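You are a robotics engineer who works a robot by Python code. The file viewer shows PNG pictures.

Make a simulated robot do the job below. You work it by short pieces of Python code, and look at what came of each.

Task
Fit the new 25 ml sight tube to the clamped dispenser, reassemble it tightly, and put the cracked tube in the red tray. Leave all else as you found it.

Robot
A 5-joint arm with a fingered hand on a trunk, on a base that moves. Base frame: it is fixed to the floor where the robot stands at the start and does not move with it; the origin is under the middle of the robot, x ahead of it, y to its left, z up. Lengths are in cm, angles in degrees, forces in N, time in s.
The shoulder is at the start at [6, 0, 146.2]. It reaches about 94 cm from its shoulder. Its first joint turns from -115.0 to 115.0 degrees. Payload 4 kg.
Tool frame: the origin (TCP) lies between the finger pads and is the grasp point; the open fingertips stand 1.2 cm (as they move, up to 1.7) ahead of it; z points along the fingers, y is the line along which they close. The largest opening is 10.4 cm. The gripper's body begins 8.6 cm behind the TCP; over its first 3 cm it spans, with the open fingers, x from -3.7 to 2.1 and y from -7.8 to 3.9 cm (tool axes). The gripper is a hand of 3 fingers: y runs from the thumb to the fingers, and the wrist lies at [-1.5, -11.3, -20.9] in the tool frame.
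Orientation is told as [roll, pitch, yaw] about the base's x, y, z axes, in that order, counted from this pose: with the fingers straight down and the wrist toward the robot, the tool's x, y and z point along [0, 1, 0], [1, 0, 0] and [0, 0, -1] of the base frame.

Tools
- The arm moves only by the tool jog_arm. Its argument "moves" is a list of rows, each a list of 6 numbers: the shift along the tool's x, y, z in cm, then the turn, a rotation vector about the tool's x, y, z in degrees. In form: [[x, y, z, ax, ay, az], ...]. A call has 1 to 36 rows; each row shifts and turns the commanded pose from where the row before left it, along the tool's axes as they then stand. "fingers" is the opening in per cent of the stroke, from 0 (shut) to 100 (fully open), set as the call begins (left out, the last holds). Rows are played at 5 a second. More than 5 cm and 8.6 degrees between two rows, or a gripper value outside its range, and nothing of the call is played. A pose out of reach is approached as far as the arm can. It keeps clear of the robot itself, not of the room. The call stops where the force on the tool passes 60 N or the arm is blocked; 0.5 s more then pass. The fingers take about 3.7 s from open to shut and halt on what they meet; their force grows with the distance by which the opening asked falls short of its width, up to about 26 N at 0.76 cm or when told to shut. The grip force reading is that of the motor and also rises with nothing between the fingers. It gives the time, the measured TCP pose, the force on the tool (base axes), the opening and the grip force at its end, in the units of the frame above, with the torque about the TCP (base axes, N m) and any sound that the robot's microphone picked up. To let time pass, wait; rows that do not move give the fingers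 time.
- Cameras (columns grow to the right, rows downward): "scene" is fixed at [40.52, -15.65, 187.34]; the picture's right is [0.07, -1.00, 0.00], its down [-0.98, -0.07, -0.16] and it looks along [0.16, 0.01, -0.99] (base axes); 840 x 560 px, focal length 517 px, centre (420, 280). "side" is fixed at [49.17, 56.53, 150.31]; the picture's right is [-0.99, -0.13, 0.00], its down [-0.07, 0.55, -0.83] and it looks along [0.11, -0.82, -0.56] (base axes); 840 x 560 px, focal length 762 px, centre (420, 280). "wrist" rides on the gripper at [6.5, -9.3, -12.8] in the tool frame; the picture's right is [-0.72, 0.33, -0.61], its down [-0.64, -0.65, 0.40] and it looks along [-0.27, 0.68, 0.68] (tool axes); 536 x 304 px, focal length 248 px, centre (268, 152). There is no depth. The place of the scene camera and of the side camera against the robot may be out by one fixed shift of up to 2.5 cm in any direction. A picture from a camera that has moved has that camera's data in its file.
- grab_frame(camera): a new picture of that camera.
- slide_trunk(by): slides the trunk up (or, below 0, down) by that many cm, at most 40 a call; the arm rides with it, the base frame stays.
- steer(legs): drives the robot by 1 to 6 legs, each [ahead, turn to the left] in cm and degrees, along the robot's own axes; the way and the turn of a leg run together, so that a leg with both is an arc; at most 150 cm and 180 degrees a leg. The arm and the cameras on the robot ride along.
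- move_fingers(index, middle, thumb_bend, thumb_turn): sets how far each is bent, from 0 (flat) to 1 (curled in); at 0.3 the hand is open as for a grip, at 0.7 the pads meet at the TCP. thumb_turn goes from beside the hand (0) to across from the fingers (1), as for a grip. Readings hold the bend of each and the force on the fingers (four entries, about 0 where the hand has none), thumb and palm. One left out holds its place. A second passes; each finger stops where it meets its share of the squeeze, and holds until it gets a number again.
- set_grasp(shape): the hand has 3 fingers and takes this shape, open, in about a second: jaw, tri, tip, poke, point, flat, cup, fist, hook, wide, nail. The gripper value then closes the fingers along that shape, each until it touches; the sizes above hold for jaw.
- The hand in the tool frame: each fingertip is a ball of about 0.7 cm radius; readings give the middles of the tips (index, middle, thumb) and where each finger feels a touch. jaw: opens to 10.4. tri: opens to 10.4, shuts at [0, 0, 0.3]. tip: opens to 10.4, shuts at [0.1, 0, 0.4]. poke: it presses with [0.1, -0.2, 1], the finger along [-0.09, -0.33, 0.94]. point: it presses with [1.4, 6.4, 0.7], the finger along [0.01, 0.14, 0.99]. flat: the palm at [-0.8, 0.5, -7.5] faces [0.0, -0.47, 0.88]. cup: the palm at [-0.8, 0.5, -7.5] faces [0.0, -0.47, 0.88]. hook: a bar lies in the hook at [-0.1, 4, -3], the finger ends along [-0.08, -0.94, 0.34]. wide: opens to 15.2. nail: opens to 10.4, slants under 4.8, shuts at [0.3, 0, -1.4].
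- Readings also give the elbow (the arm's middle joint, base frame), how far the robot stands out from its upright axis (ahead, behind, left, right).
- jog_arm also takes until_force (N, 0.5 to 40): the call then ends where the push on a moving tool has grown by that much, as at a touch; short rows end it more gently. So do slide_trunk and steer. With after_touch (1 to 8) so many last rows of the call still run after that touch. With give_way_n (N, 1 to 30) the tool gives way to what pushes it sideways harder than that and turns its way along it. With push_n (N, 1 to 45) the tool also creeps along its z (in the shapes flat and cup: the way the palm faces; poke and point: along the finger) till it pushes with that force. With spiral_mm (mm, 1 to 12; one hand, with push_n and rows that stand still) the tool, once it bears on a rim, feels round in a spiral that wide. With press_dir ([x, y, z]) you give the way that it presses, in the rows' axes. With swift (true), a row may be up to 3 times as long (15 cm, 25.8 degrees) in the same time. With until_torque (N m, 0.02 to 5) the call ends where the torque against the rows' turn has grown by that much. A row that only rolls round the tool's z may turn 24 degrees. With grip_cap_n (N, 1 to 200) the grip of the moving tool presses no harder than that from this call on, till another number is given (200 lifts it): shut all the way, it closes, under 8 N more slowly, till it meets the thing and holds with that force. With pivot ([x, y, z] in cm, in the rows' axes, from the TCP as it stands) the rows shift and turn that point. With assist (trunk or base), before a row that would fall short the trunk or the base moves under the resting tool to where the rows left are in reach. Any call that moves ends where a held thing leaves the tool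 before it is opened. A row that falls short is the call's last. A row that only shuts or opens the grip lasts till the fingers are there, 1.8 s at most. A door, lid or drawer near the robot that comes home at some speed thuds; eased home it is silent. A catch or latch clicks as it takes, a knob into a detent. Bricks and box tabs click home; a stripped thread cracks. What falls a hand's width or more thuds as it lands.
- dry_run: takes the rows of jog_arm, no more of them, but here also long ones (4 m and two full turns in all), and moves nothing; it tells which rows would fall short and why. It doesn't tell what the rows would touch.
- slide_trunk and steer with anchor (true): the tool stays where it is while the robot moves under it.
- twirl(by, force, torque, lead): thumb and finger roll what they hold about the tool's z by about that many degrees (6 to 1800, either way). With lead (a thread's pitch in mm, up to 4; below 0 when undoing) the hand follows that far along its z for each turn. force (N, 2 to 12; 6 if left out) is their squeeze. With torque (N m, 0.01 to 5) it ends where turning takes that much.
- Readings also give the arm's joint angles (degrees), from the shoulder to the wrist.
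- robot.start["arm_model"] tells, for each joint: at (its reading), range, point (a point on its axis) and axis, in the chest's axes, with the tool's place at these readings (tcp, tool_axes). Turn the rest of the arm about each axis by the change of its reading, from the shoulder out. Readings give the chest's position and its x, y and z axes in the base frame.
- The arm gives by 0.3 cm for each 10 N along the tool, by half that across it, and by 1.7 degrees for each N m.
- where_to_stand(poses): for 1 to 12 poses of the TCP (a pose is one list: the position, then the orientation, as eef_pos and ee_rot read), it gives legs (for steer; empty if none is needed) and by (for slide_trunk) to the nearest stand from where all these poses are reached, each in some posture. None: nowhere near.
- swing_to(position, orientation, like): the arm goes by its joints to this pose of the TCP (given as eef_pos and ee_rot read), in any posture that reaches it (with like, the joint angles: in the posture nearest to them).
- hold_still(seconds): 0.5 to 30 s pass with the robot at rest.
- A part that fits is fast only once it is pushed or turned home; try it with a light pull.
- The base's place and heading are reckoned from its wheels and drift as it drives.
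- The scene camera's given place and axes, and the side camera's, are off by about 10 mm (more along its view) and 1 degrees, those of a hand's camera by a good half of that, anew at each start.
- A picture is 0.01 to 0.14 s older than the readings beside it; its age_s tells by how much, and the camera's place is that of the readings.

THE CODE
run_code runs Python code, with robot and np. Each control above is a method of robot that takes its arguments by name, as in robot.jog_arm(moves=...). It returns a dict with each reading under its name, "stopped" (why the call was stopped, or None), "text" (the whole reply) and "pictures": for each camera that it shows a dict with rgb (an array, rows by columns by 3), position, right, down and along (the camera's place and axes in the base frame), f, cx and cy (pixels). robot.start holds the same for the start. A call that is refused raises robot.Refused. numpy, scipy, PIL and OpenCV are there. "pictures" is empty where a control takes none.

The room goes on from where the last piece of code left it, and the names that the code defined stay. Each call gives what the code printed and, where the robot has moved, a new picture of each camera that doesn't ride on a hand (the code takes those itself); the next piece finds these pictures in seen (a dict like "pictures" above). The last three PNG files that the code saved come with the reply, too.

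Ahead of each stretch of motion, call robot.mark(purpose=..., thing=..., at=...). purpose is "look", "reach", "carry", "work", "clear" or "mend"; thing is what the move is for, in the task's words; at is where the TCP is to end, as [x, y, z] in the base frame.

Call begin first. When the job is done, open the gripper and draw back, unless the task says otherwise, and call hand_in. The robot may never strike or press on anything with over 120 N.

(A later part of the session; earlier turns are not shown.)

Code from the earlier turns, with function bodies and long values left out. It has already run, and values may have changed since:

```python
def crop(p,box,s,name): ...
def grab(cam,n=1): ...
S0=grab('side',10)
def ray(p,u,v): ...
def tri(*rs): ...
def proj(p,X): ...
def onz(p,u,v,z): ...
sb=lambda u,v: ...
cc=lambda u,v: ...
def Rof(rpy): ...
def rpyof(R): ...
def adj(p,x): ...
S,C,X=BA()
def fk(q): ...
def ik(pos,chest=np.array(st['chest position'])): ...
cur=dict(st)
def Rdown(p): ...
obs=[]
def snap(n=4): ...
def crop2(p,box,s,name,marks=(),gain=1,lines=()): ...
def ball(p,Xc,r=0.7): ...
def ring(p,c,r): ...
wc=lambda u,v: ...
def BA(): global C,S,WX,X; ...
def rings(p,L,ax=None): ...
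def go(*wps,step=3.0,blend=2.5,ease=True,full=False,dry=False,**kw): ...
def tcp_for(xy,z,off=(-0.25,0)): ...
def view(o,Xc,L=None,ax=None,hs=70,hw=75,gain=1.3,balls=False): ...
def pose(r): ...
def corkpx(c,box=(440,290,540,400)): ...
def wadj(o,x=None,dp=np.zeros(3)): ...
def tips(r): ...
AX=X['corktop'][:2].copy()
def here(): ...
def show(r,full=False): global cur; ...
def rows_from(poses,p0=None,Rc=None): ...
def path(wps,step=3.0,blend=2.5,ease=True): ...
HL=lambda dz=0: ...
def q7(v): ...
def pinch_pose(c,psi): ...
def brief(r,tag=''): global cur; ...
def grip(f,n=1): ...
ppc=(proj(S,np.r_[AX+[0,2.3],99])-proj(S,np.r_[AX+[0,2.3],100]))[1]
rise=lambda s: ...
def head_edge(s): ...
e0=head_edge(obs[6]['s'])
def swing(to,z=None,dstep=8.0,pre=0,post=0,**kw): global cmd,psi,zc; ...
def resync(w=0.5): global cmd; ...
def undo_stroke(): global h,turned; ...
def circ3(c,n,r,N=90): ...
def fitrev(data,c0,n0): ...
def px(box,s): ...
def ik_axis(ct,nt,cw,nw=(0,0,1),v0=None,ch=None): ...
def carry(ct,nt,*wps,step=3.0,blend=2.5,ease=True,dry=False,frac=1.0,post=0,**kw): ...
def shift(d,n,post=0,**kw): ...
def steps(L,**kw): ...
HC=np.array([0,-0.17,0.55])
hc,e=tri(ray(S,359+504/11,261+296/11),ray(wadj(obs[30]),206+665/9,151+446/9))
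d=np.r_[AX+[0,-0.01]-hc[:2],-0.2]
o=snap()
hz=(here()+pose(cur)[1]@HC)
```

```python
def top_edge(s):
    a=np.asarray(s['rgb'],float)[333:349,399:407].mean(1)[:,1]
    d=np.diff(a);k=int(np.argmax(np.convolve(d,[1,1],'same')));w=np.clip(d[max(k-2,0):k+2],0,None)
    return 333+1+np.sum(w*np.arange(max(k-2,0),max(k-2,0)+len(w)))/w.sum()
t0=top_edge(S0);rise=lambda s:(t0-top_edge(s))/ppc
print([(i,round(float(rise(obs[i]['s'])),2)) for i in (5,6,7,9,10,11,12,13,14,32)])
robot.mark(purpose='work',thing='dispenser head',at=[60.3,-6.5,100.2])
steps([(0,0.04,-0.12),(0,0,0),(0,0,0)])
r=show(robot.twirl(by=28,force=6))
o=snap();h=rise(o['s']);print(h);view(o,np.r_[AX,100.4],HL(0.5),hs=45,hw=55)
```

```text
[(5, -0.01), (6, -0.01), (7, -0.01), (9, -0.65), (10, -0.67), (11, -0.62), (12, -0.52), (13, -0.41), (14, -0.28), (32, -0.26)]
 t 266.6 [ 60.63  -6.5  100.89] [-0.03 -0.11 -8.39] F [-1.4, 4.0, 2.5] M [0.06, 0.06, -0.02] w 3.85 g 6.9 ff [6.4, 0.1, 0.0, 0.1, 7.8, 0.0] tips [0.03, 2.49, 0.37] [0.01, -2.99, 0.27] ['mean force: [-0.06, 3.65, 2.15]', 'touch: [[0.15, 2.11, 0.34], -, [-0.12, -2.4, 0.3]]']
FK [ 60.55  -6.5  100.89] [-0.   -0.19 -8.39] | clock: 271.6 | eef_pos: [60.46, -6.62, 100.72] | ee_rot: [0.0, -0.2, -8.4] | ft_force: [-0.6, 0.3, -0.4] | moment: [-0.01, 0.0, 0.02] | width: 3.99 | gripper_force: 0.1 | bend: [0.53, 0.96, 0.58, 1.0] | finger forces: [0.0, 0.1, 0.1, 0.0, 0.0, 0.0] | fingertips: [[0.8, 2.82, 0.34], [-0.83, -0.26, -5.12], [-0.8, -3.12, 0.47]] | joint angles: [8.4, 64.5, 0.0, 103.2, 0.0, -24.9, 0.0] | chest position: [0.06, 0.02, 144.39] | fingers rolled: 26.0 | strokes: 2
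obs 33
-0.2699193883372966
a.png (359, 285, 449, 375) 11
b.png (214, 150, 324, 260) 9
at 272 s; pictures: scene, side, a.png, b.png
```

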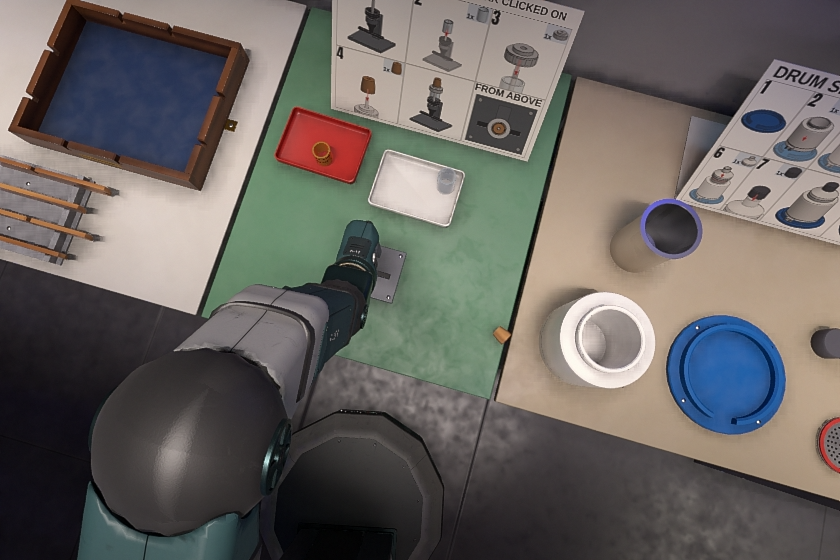

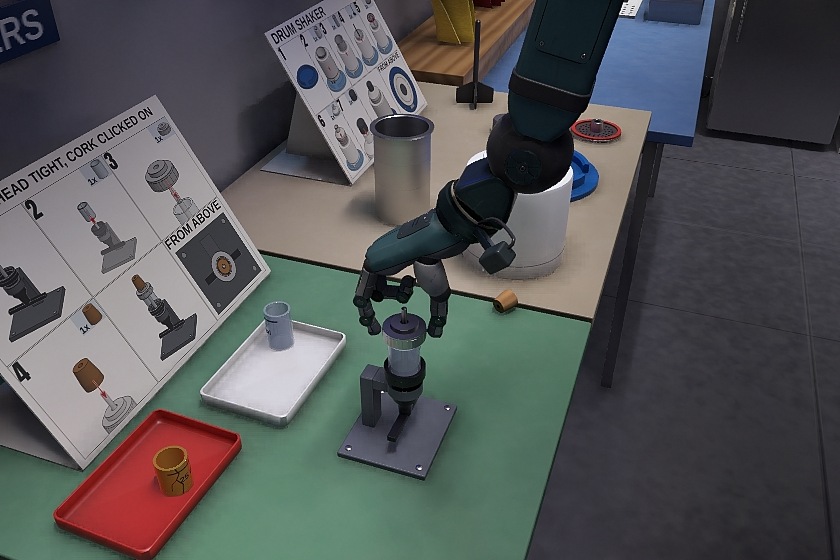

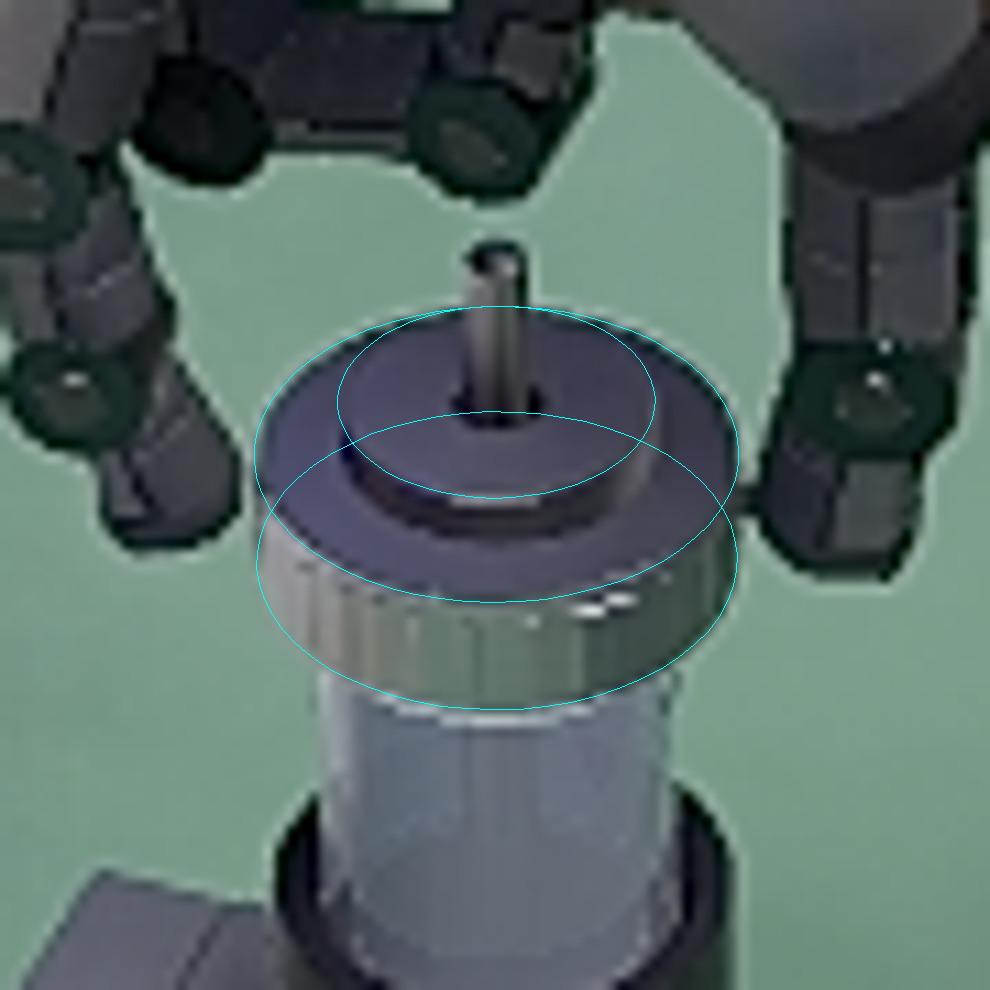

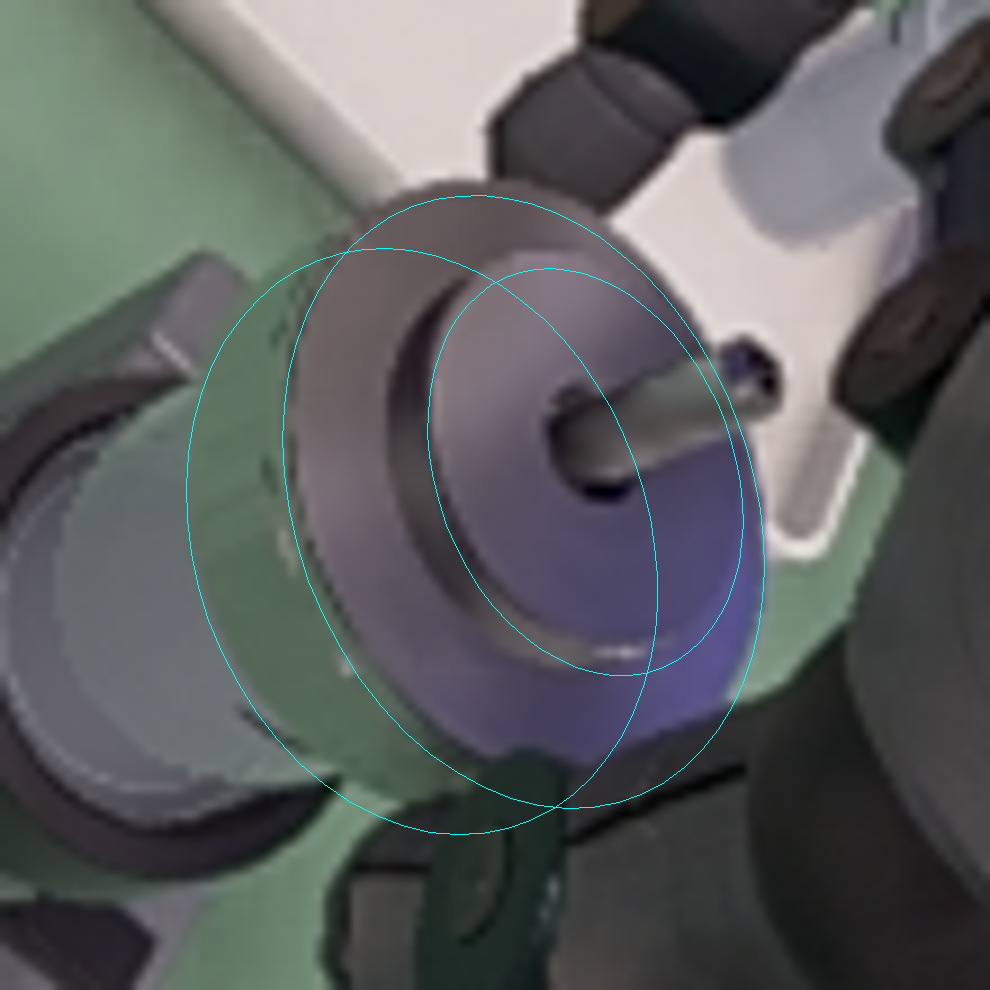

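```python
def bot_edge(s):
    a=np.asarray(s['rgb'],float)[343:361,399:408].mean(1)
    y=a[:,2]-a[:,1]; hi=y[-3:].mean(); lo=y[1:7].min(); m=(hi+lo)/2;k=len(y)-2
    while k>0 and y[k]>m:k-=1
    return 343+k+(m-y[k])/(y[k+1]-y[k])
b0=bot_edge(obs[33]['s']);rise=lambda s:0.5+(b0-bot_edge(s))/ppc
print(b0,e0,(e0-b0)/ppc)
CH=np.array([-0.02,-0.02,144.4])
def pose(r):
    p,R=fk(r['joint angles']);U,_,Vt=np.linalg.svd(R)
    return 0.7*(p+np.r_[CH[:2],r['chest position'][2]])+0.3*np.array(r['eef_pos']),U@Vt
cmd=[np.array([60.44,-6.55,100.84]),pose(cur)[1]];psi=0.0;zc=100.5;h=0.5;done=26
def do_stroke(f=9,**kw):
    global done,h
    swing(40,z=99.85+h,pre=1,fingers=49);resync(0.3)
    grip(f)
    r=swing(-40,z=zc-0.1,**kw);done+=80
    h=rise(grab('side',3));print('done',done,'rise',h)
    return r['stopped'] or abs(r['moment'][2])>0.13
swing(40,z=99.85+h,fingers=51);resync(0.3)
o=snap(6);crop2(o['w'],(160,140,340,280),7,'c.png',gain=1.2)
grip(9);swing(-40,z=zc-0.12);done+=80;h=rise(grab('side',3));print(h)
do_stroke()
o=snap();view(o,np.r_[AX,100.4],HL(h),hs=45,hw=55)
```

```text
349.2057291666667 353.0175438596491 0.5050788332834081
swing 40 t 273.6 [ 60.26  -6.35 100.7 ] [-33.76   0.    31.51] F [0.8, 0.6, -0.3] M [-0.03, -0.01, -0.01] w 5.29 g 0.1 ff [0.0, 0.1, 0.1, 0.0, 0.0, 0.0] tips [-0.02, 3.36, 0.38] [0.02, -3.38, 0.37] []
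obs 34
grip t 274.9 [ 60.28  -6.36 100.71] [-33.82  -0.08  31.51] F [0.3, -0.8, -0.3] M [0.01, -0.02, -0.02] w 3.89 g 9.2 ff [8.2, 0.0, 0.0, 0.1, 8.0, 0.1] tips [0.0, 2.62, 0.45] [-0.01, -2.79, 0.26] ['mean force: [0.11, -0.21, 0.1]', 'touch: [[0.0, 2.25, 0.47], -, [0.11, -2.27, 0.32]]']
swing -40 t 278.1 [ 60.14  -6.73 100.45] [ 35.32   0.05 -48.42] F [0.9, -0.1, 1.7] M [-0.08, 0.02, 0.0] w 3.9 g 8.8 ff [9.4, 0.0, 0.1, 0.0, 8.7, 0.0] tips [-0.02, 2.66, 0.38] [0.07, -2.8, 0.28] ['touch: [[-0.04, 2.16, 0.31], -, [0.12, -2.34, 0.28]]']
0.48152699768364304
swing 40 t 282.2 [ 60.27  -6.28 100.54] [-33.76   0.13  31.57] F [-0.1, 0.8, 0.4] M [0.01, 0.0, 0.04] w 5.09 g 0.0 ff [0.0, 0.0, 0.0, 0.1, 0.0, 0.0] tips [-0.01, 3.19, 0.4] [0.03, -3.37, 0.31] []
grip t 283.5 [ 60.27  -6.4  100.56] [-33.76   0.13  31.47] F [0.5, -2.1, -0.3] M [0.01, -0.01, 0.0] w 3.99 g 8.9 ff [8.4, 0.0, 0.0, 0.1, 8.2, 0.0] tips [-0.08, 2.78, 0.39] [-0.02, -2.89, 0.28] ['mean force: [0.06, -0.65, 0.2]', 'touch: [[0.12, 2.29, 0.27], -, [0.08, -2.31, 0.25]]']
swing -40 t 286.8 [ 60.19  -6.66 100.53] [ 35.38  -0.16 -48.26] F [0.3, 1.0, -0.4] M [0.01, -0.02, -0.01] w 3.97 g 6.9 ff [5.4, 0.0, 0.1, 0.1, 5.8, 0.0] tips [-0.08, 2.78, 0.39] [0.09, -2.89, 0.21] ['touch: [[0.05, 2.19, 0.36], -, [0.08, -2.3, 0.3]]']
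done 186 rise 0.4658007613681022
obs 35
a.png (359, 285, 449, 375) 11
b.png (217, 146, 327, 256) 9
at 287 s; pictures: scene, side, c.png, a.png, b.png
```

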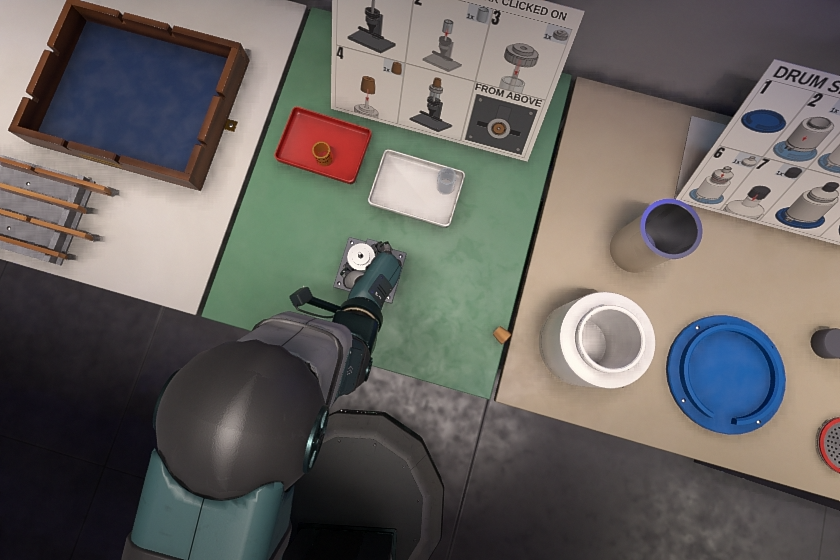

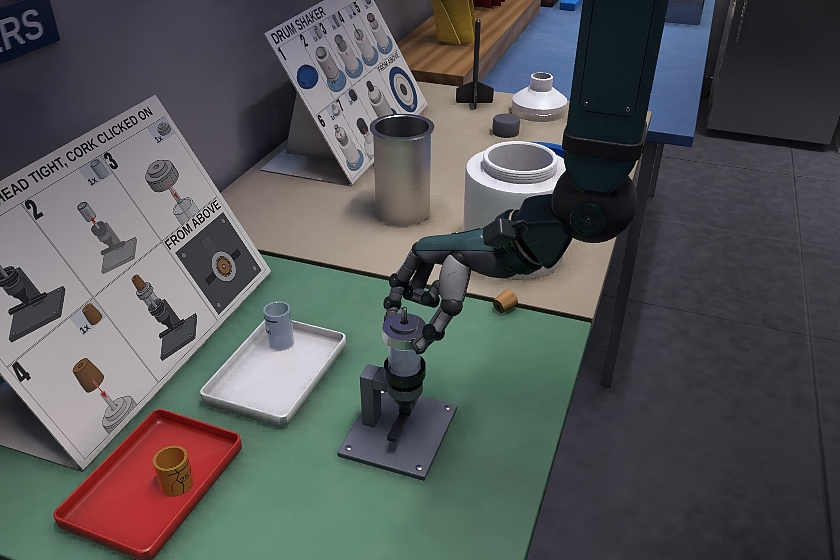

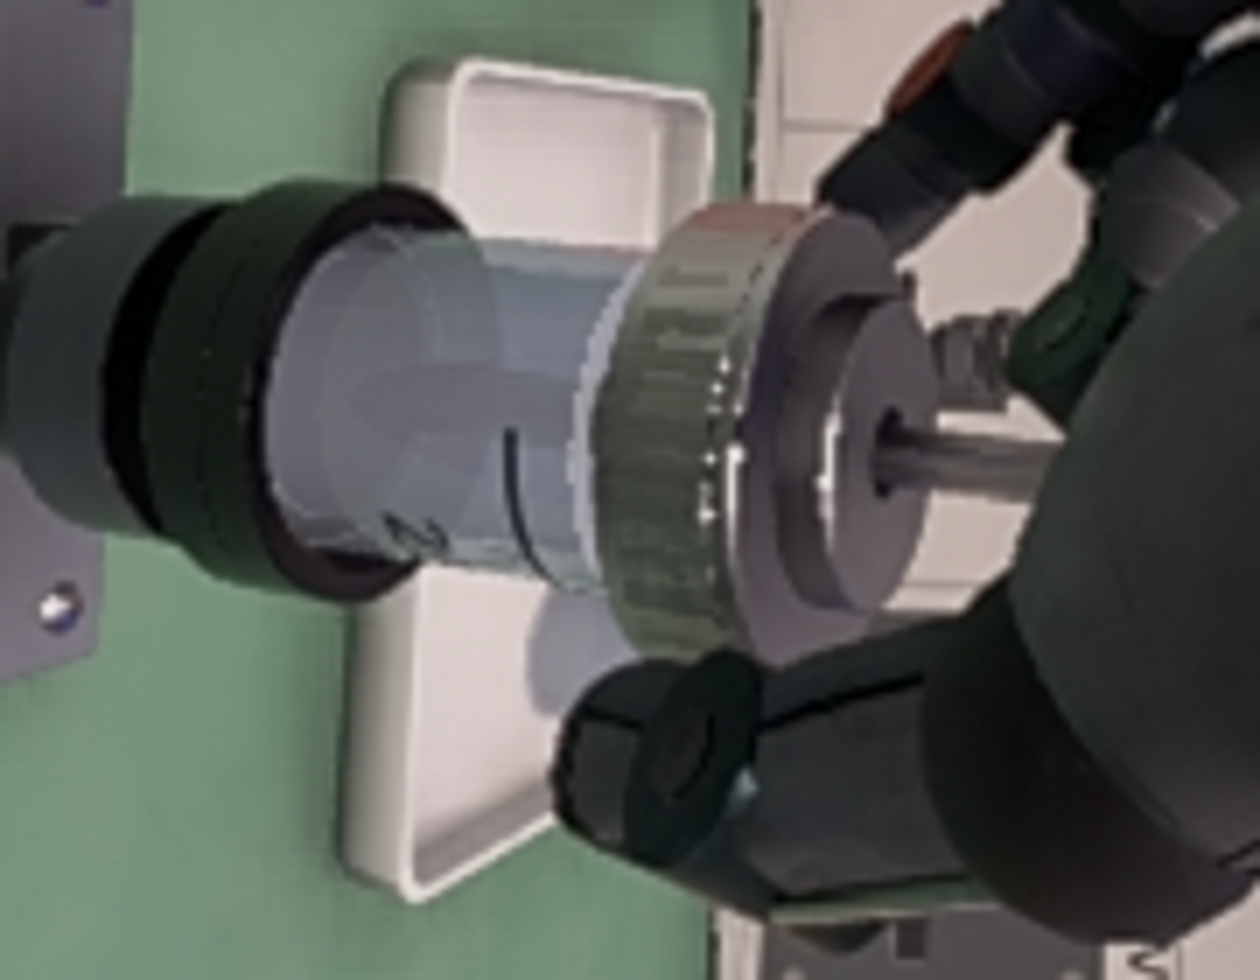

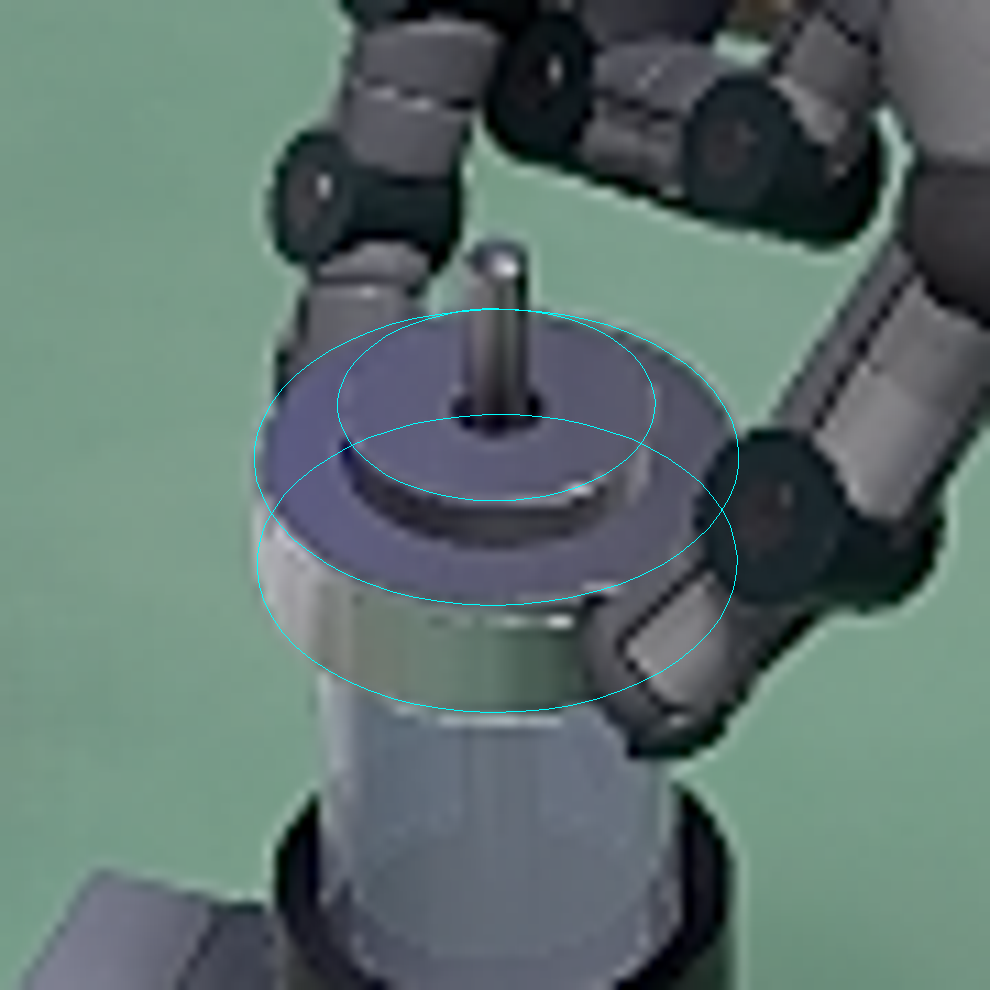

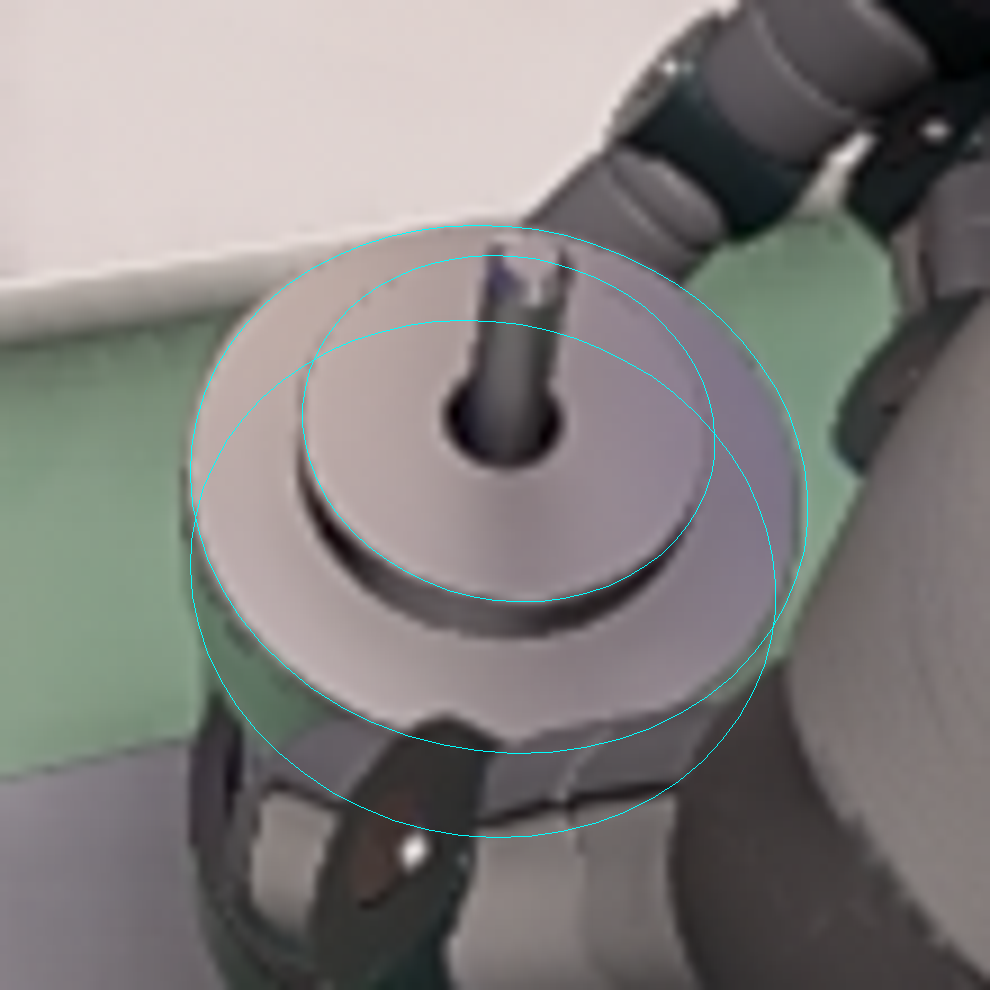

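```python
import io,contextlib
for i in range(7):
    with contextlib.redirect_stdout(io.StringIO()): s_=do_stroke()
    print(done,round(h,3),here(),cur['ft_force'],cur['moment'],cur['width'],cur['stopped'],cur.get('heard'))
    if s_:break
```

```text
266 0.439 [ 60.16  -6.69 100.51] [-1.3, 0.7, 0.2] [-0.07, 0.04, 0.02] 3.92 None None
346 0.374 [ 60.16  -6.7  100.43] [0.4, 0.2, -0.1] [-0.01, 0.03, 0.01] 3.96 None None
426 0.345 [ 60.18  -6.71 100.32] [-1.9, 1.4, 0.6] [-0.02, -0.03, 0.04] 3.88 None None
506 0.33 [ 60.19  -6.68 100.25] [-1.2, 0.7, 0.9] [0.03, 0.0, 0.06] 3.99 None None
586 0.316 [ 60.2   -6.62 100.32] [-1.2, 1.2, -0.2] [-0.03, 0.01, 0.06] 4.08 None None
666 0.287 [ 60.14  -6.63 100.24] [-2.0, -1.3, -0.1] [-0.08, -0.01, 0.06] 4.09 None None
746 0.255 [ 60.25  -6.64 100.22] [-1.4, -0.4, 0.6] [0.01, 0.04, 0.05] 3.97 None None
at 348 s; pictures: scene, side
```

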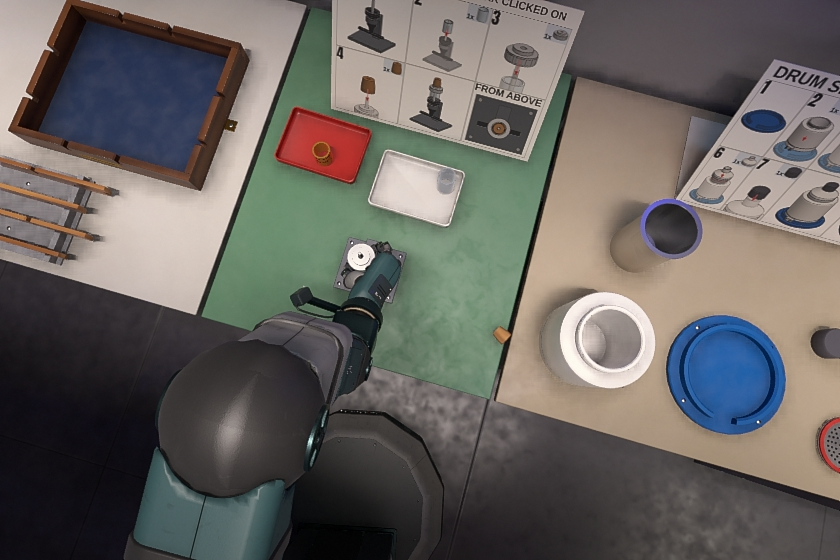

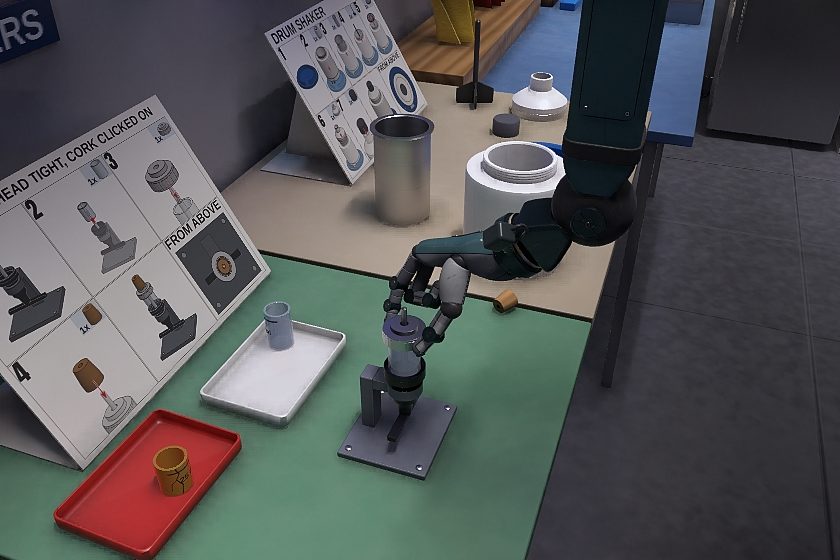

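```python
for i in range(7):
    with contextlib.redirect_stdout(io.StringIO()): s_=do_stroke()
    print(done,round(h,3),here(),cur['ft_force'],cur['moment'],cur['width'],cur['stopped'],cur.get('heard'))
    if s_:break
o=snap();view(o,np.r_[AX,100.2],HL(h),hs=45,hw=55)
```

```text
826 0.221 [ 60.24  -6.64 100.19] [-1.4, 1.9, 0.5] [0.01, 0.02, 0.03] 4.02 None None
906 0.206 [ 60.21  -6.6  100.1 ] [-1.4, 1.0, 0.8] [0.0, 0.03, 0.03] 3.94 None None
986 0.185 [ 60.17  -6.65 100.11] [-0.9, 0.1, 0.9] [-0.05, 0.01, 0.05] 3.95 None None
1066 0.165 [ 60.2   -6.62 100.13] [-0.1, 2.1, 1.3] [-0.01, 0.07, 0.06] 4.05 None None
1146 0.127 [ 60.29  -6.64 100.19] [-1.5, 0.2, 0.4] [-0.04, 0.06, 0.06] 4.01 None None
1226 0.096 [ 60.24  -6.54 100.09] [0.6, -0.4, -0.3] [-0.03, -0.01, 0.01] 4.03 None None
1306 0.067 [ 60.17  -6.61 100.06] [-1.7, 0.0, 0.8] [-0.07, 0.02, 0.02] 3.93 None None
obs 36
a.png (359, 286, 449, 376) 11
b.png (217, 143, 327, 253) 9
at 409 s; pictures: scene, side, a.png, b.png
```

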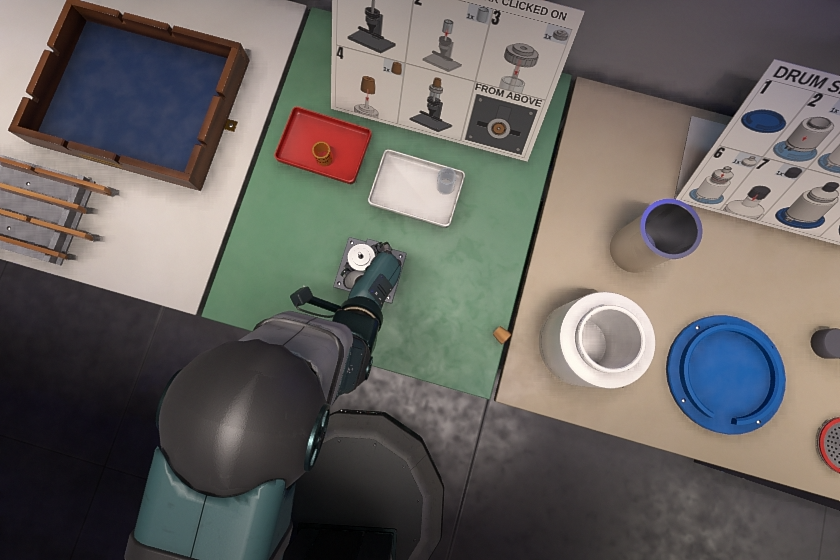

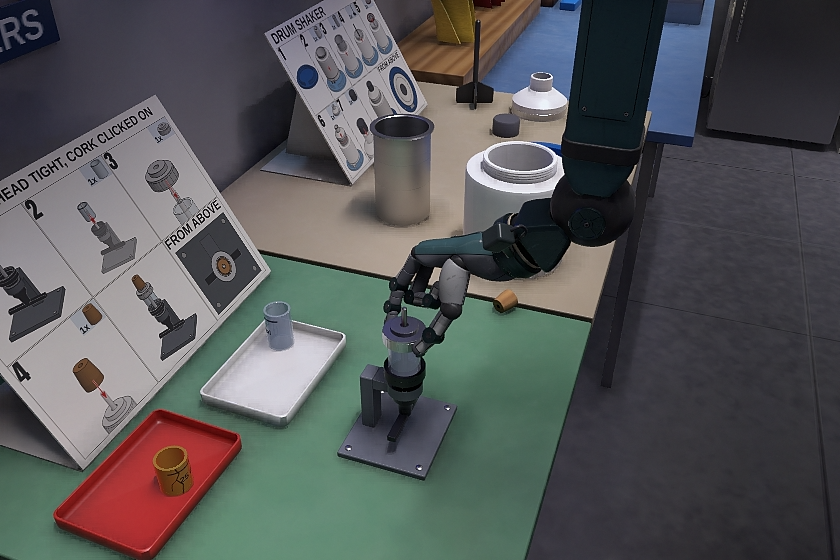

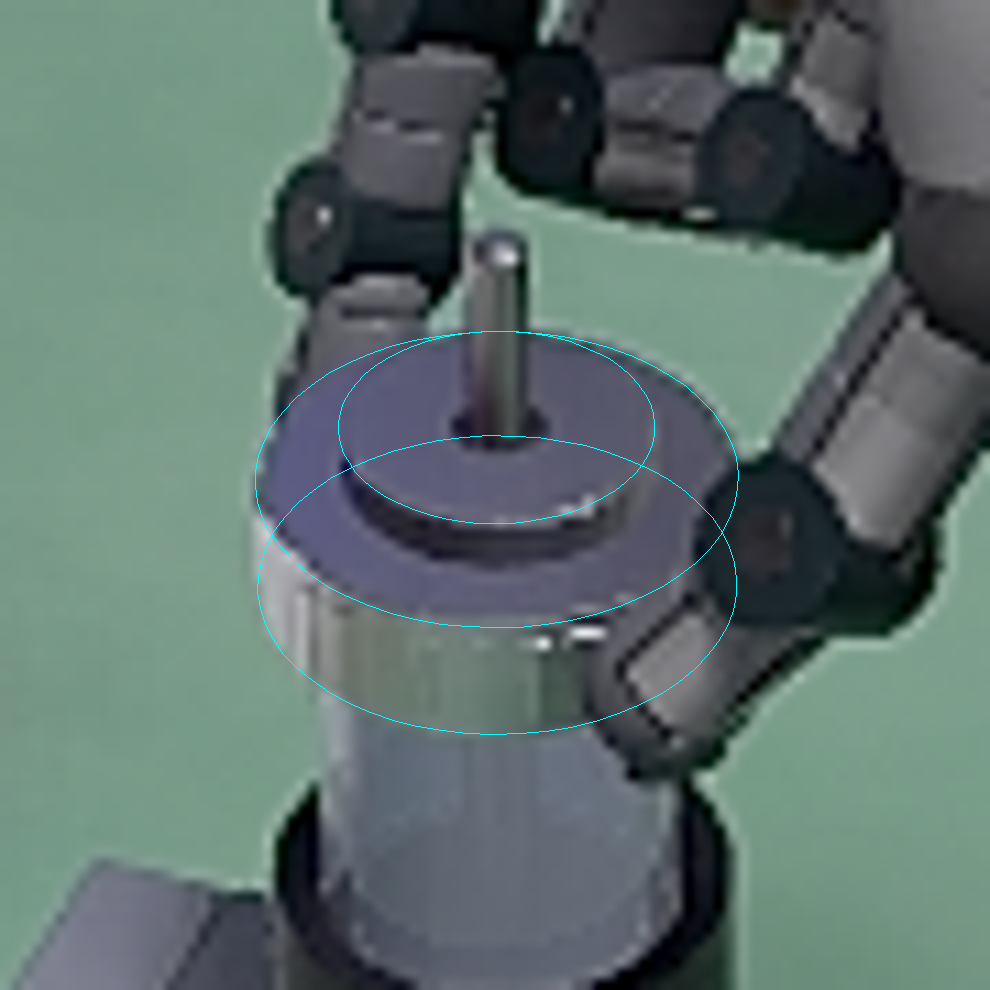

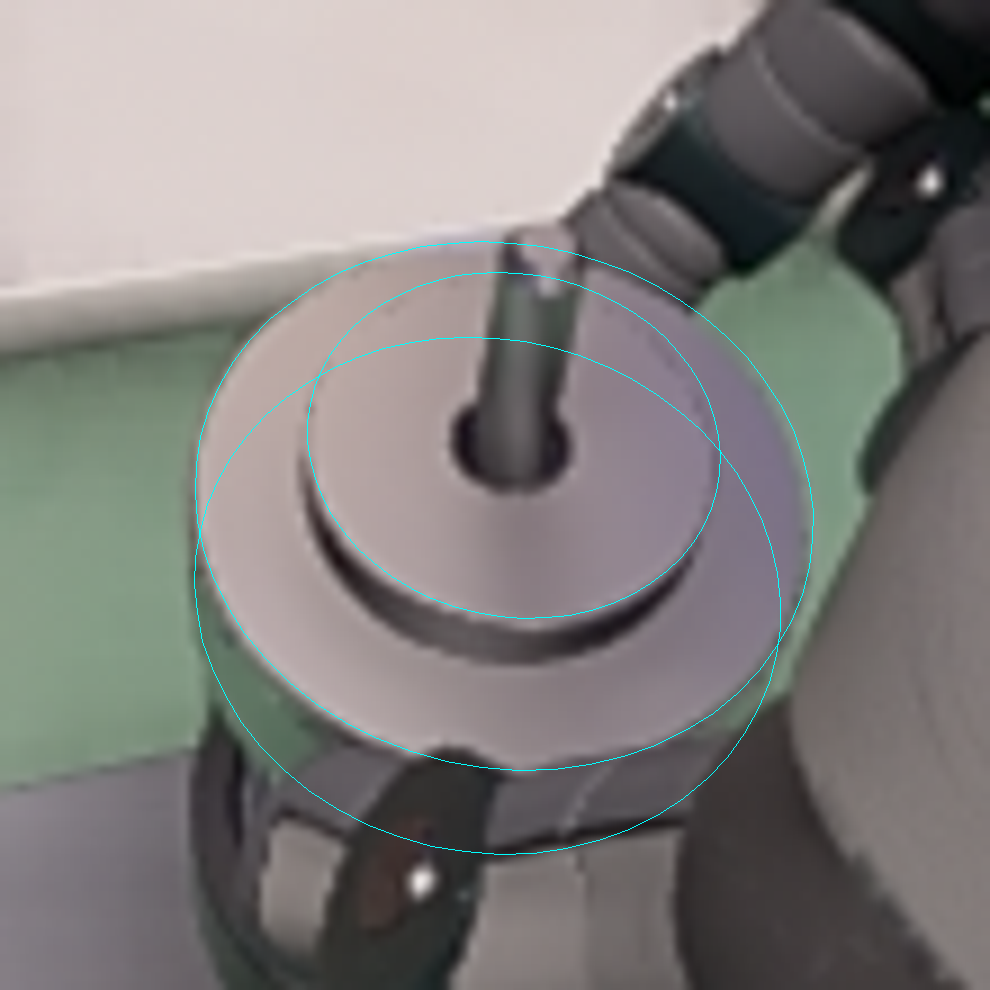

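```python
for i in range(4):
    h=max(h,0.05)
    if do_stroke(12,until_torque=0.22,dstep=6):break
o=snap();view(o,np.r_[AX,100.2],HL(h),hs=45,hw=55,balls=True);print(psi,zc)
```

```text
swing 40 t 413.5 [60.36 -6.32 99.98] [-34.06   0.35  31.91] F [0.4, 2.8, -0.3] M [-0.09, -0.02, -0.02] w 5.04 g 0.1 ff [0.0, 2.0, 0.1, 0.0, 0.0, 0.0] tips [0.01, 3.12, 0.41] [0.04, -3.33, 0.26] ['touch: [-, [-1.61, -0.01, -2.76], -]']
grip t 414.8 [ 60.34  -6.3  100.  ] [-33.88   0.09  31.64] F [1.0, -0.7, 0.8] M [0.03, 0.02, -0.01] w 3.93 g 5.5 ff [8.6, 0.0, 0.0, 0.1, 9.4, 0.0] tips [-0.02, 2.63, 0.41] [0.01, -2.75, 0.28] ['mean force: [0.0, 0.3, 0.04]', 'touch: [[0.1, 2.18, 0.38], -, [-0.01, -2.3, 0.19]]']
swing -40 t 419.1 [60.22 -6.61 99.97] [ 35.26   0.13 -48.32] F [-0.8, -1.0, 0.5] M [-0.04, 0.01, 0.04] w 4.02 g 9.6 ff [5.4, 0.1, 0.1, 0.0, 4.8, 0.0] tips [-0.02, 2.63, 0.41] [-0.1, -2.91, 0.33] ['touch: [[-0.15, 2.2, 0.33], -, [0.09, -2.38, 0.3]]']
done 1386 rise 0.05722795857732005
swing 40 t 423.2 [ 60.28  -6.31 100.01] [-34.06  -0.02  31.71] F [0.3, 0.0, 1.2] M [0.0, 0.0, -0.02] w 5.07 g 0.1 ff [0.0, 0.1, 0.0, 0.1, 0.0, 0.0] tips [-0.03, 3.18, 0.39] [0.02, -3.26, 0.32] []
grip t 424.5 [60.28 -6.31 99.98] [-34.    -0.19  31.57] F [0.0, -0.3, -0.9] M [0.01, -0.03, -0.03] w 3.97 g 11.8 ff [10.9, 0.0, 0.0, 0.1, 10.9, 0.1] tips [0.06, 2.66, 0.39] [-0.02, -2.85, 0.26] ['mean force: [0.11, -0.01, 0.16]', 'touch: [[0.11, 2.14, 0.31], -, [-0.03, -2.31, 0.29]]']
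swing -40 t 428.8 [60.11 -6.61 99.96] [ 35.26   0.13 -48.32] F [-0.7, -1.7, 1.0] M [-0.05, 0.0, 0.05] w 3.84 g 11.5 ff [11.0, 0.0, 0.1, 0.0, 10.3, 0.0] tips [0.06, 2.66, 0.39] [0.11, -2.77, 0.25] ['touch: [[-0.01, 2.2, 0.37], -, [-0.01, -2.3, 0.33]]']
done 1466 rise 0.028038859382966796
swing 40 t 432.9 [ 60.17  -6.22 100.02] [-34.06  -0.02  31.81] F [-0.5, 1.1, 0.3] M [0.03, -0.02, 0.0] w 5.12 g 0.0 ff [0.0, 0.0, 0.1, 0.1, 0.1, 0.1] tips [-0.05, 3.27, 0.39] [0.05, -3.28, 0.33] []
grip t 434.2 [ 60.22  -6.19 100.1 ] [-34.06  -0.27  31.67] F [1.3, -0.3, -0.7] M [0.01, 0.0, 0.0] w 3.86 g 11.8 ff [10.7, 0.0, 0.1, 0.1, 11.0, 0.1] tips [0.1, 2.62, 0.43] [-0.01, -2.78, 0.25] ['mean force: [0.23, -0.37, 0.0]', 'touch: [[0.0, 2.28, 0.31], -, [0.0, -2.28, 0.2]]']
swing -40 t 438.4 [ 60.45  -6.32 100.05] [  8.79  -0.32 -20.37] F [-0.9, -3.8, 0.9] M [-0.08, -0.02, 0.24] w 3.71 g 12.6 ff [12.5, 0.1, 0.0, 0.0, 12.0, 0.1] tips [0.04, 2.55, 0.42] [-0.17, -2.79, 0.25] ['touch: [[-0.15, 2.2, 0.42], -, [-0.12, -2.36, 0.28]]', 'stopped in row 13: the torque grew by the amount asked; the commanded pose is now the measured one']
done 1546 rise 0.013592219704311292
obs 37
a.png (359, 286, 449, 376) 11
b.png (223, 147, 333, 257) 9
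-12.042668124162178 99.73000169062409
at 438 s; pictures: scene, side, a.png, b.png
```

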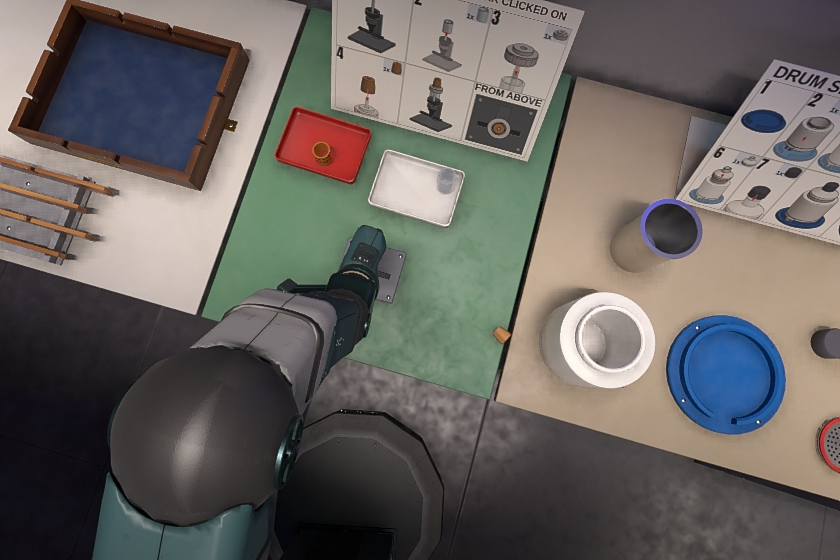

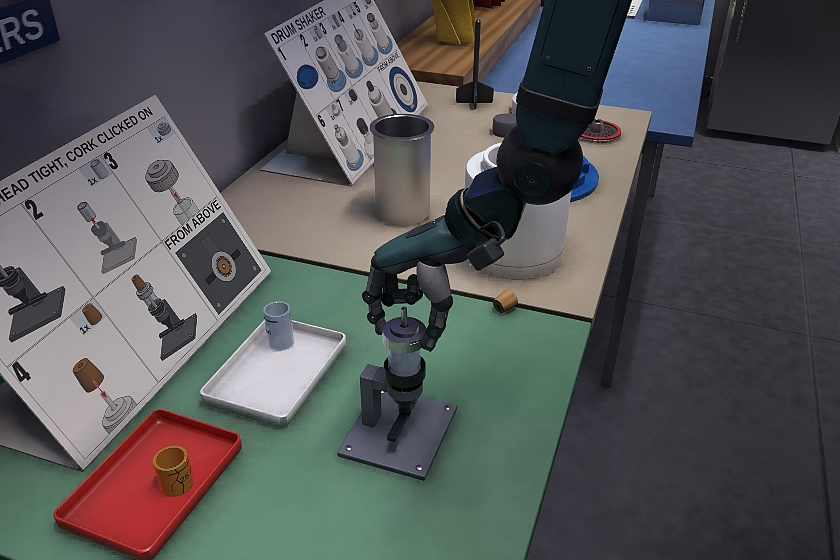

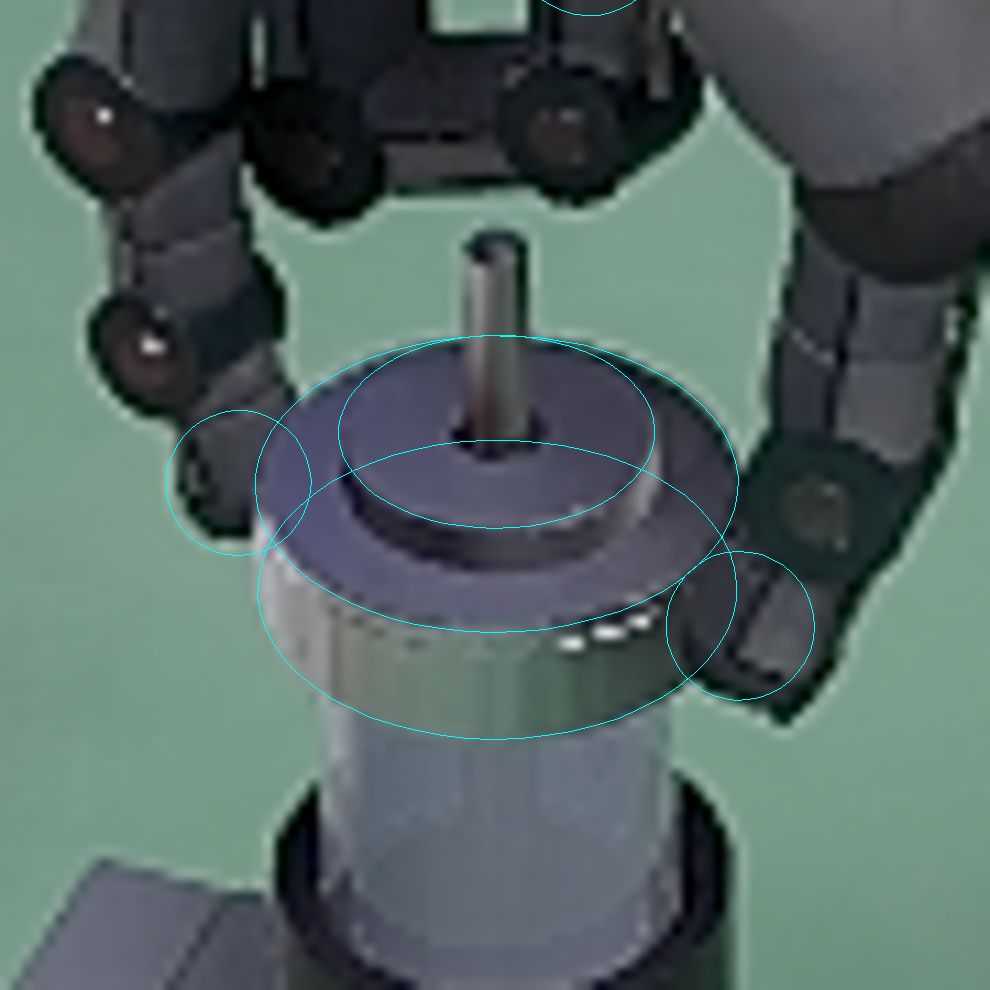

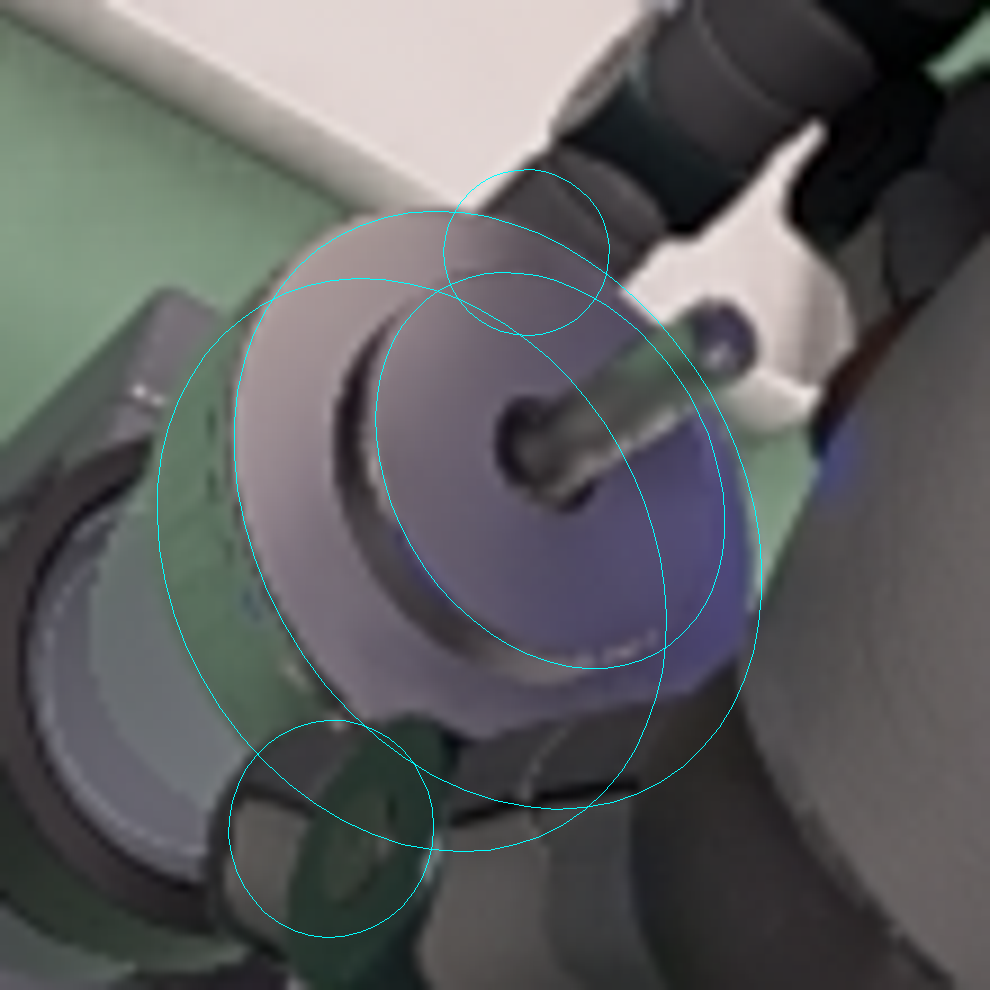

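```python
for i in range(6):
    r=swing(psi-3.5,z=99.78,dstep=2.5,grip_cap_n=18)
    if r['moment'][2]>0.42 or r['stopped'] or r.get('heard'):break
o=snap();print(rise(o['s']));view(o,np.r_[AX,100.2],HL(0),hs=45,hw=55,balls=True)
```

```text
swing -15.5427 t 439.1 [ 60.29  -6.46 100.11] [ 11.21  -0.07 -23.84] F [2.1, -2.3, -2.4] M [-0.11, -0.07, 0.25] w 3.71 g 17.6 ff [18.9, 0.0, 0.0, 0.0, 16.8, 0.0] tips [0.1, 2.61, 0.49] [-0.12, -2.76, 0.33] ['touch: [[0.03, 2.34, 0.42], -, [0.01, -2.3, 0.38]]']
swing -19.0427 t 439.7 [ 60.31  -6.47 100.11] [ 13.75  -0.28 -27.01] F [1.6, -1.7, -1.2] M [-0.1, -0.09, 0.29] w 3.72 g 17.6 ff [19.2, 0.1, 0.0, 0.0, 16.8, 0.0] tips [0.1, 2.61, 0.49] [-0.12, -2.76, 0.33] ['touch: [[0.0, 2.24, 0.47], -, [0.0, -2.24, 0.35]]']
swing -22.5427 t 440.5 [ 60.33  -6.32 100.09] [ 16.56  -0.16 -30.34] F [1.3, -2.9, -0.9] M [-0.14, -0.09, 0.49] w 3.71 g 18.3 ff [21.8, 0.0, 0.0, 0.0, 18.3, 0.0] tips [0.06, 2.68, 0.37] [-0.25, -2.75, 0.21] ['touch: [[-0.14, 2.26, 0.37], -, [-0.2, -2.26, 0.3]]']
obs 38
0.011861328612399136
a.png (359, 286, 449, 376) 11
b.png (222, 145, 332, 255) 9
at 440 s; pictures: scene, side, a.png, b.png
```

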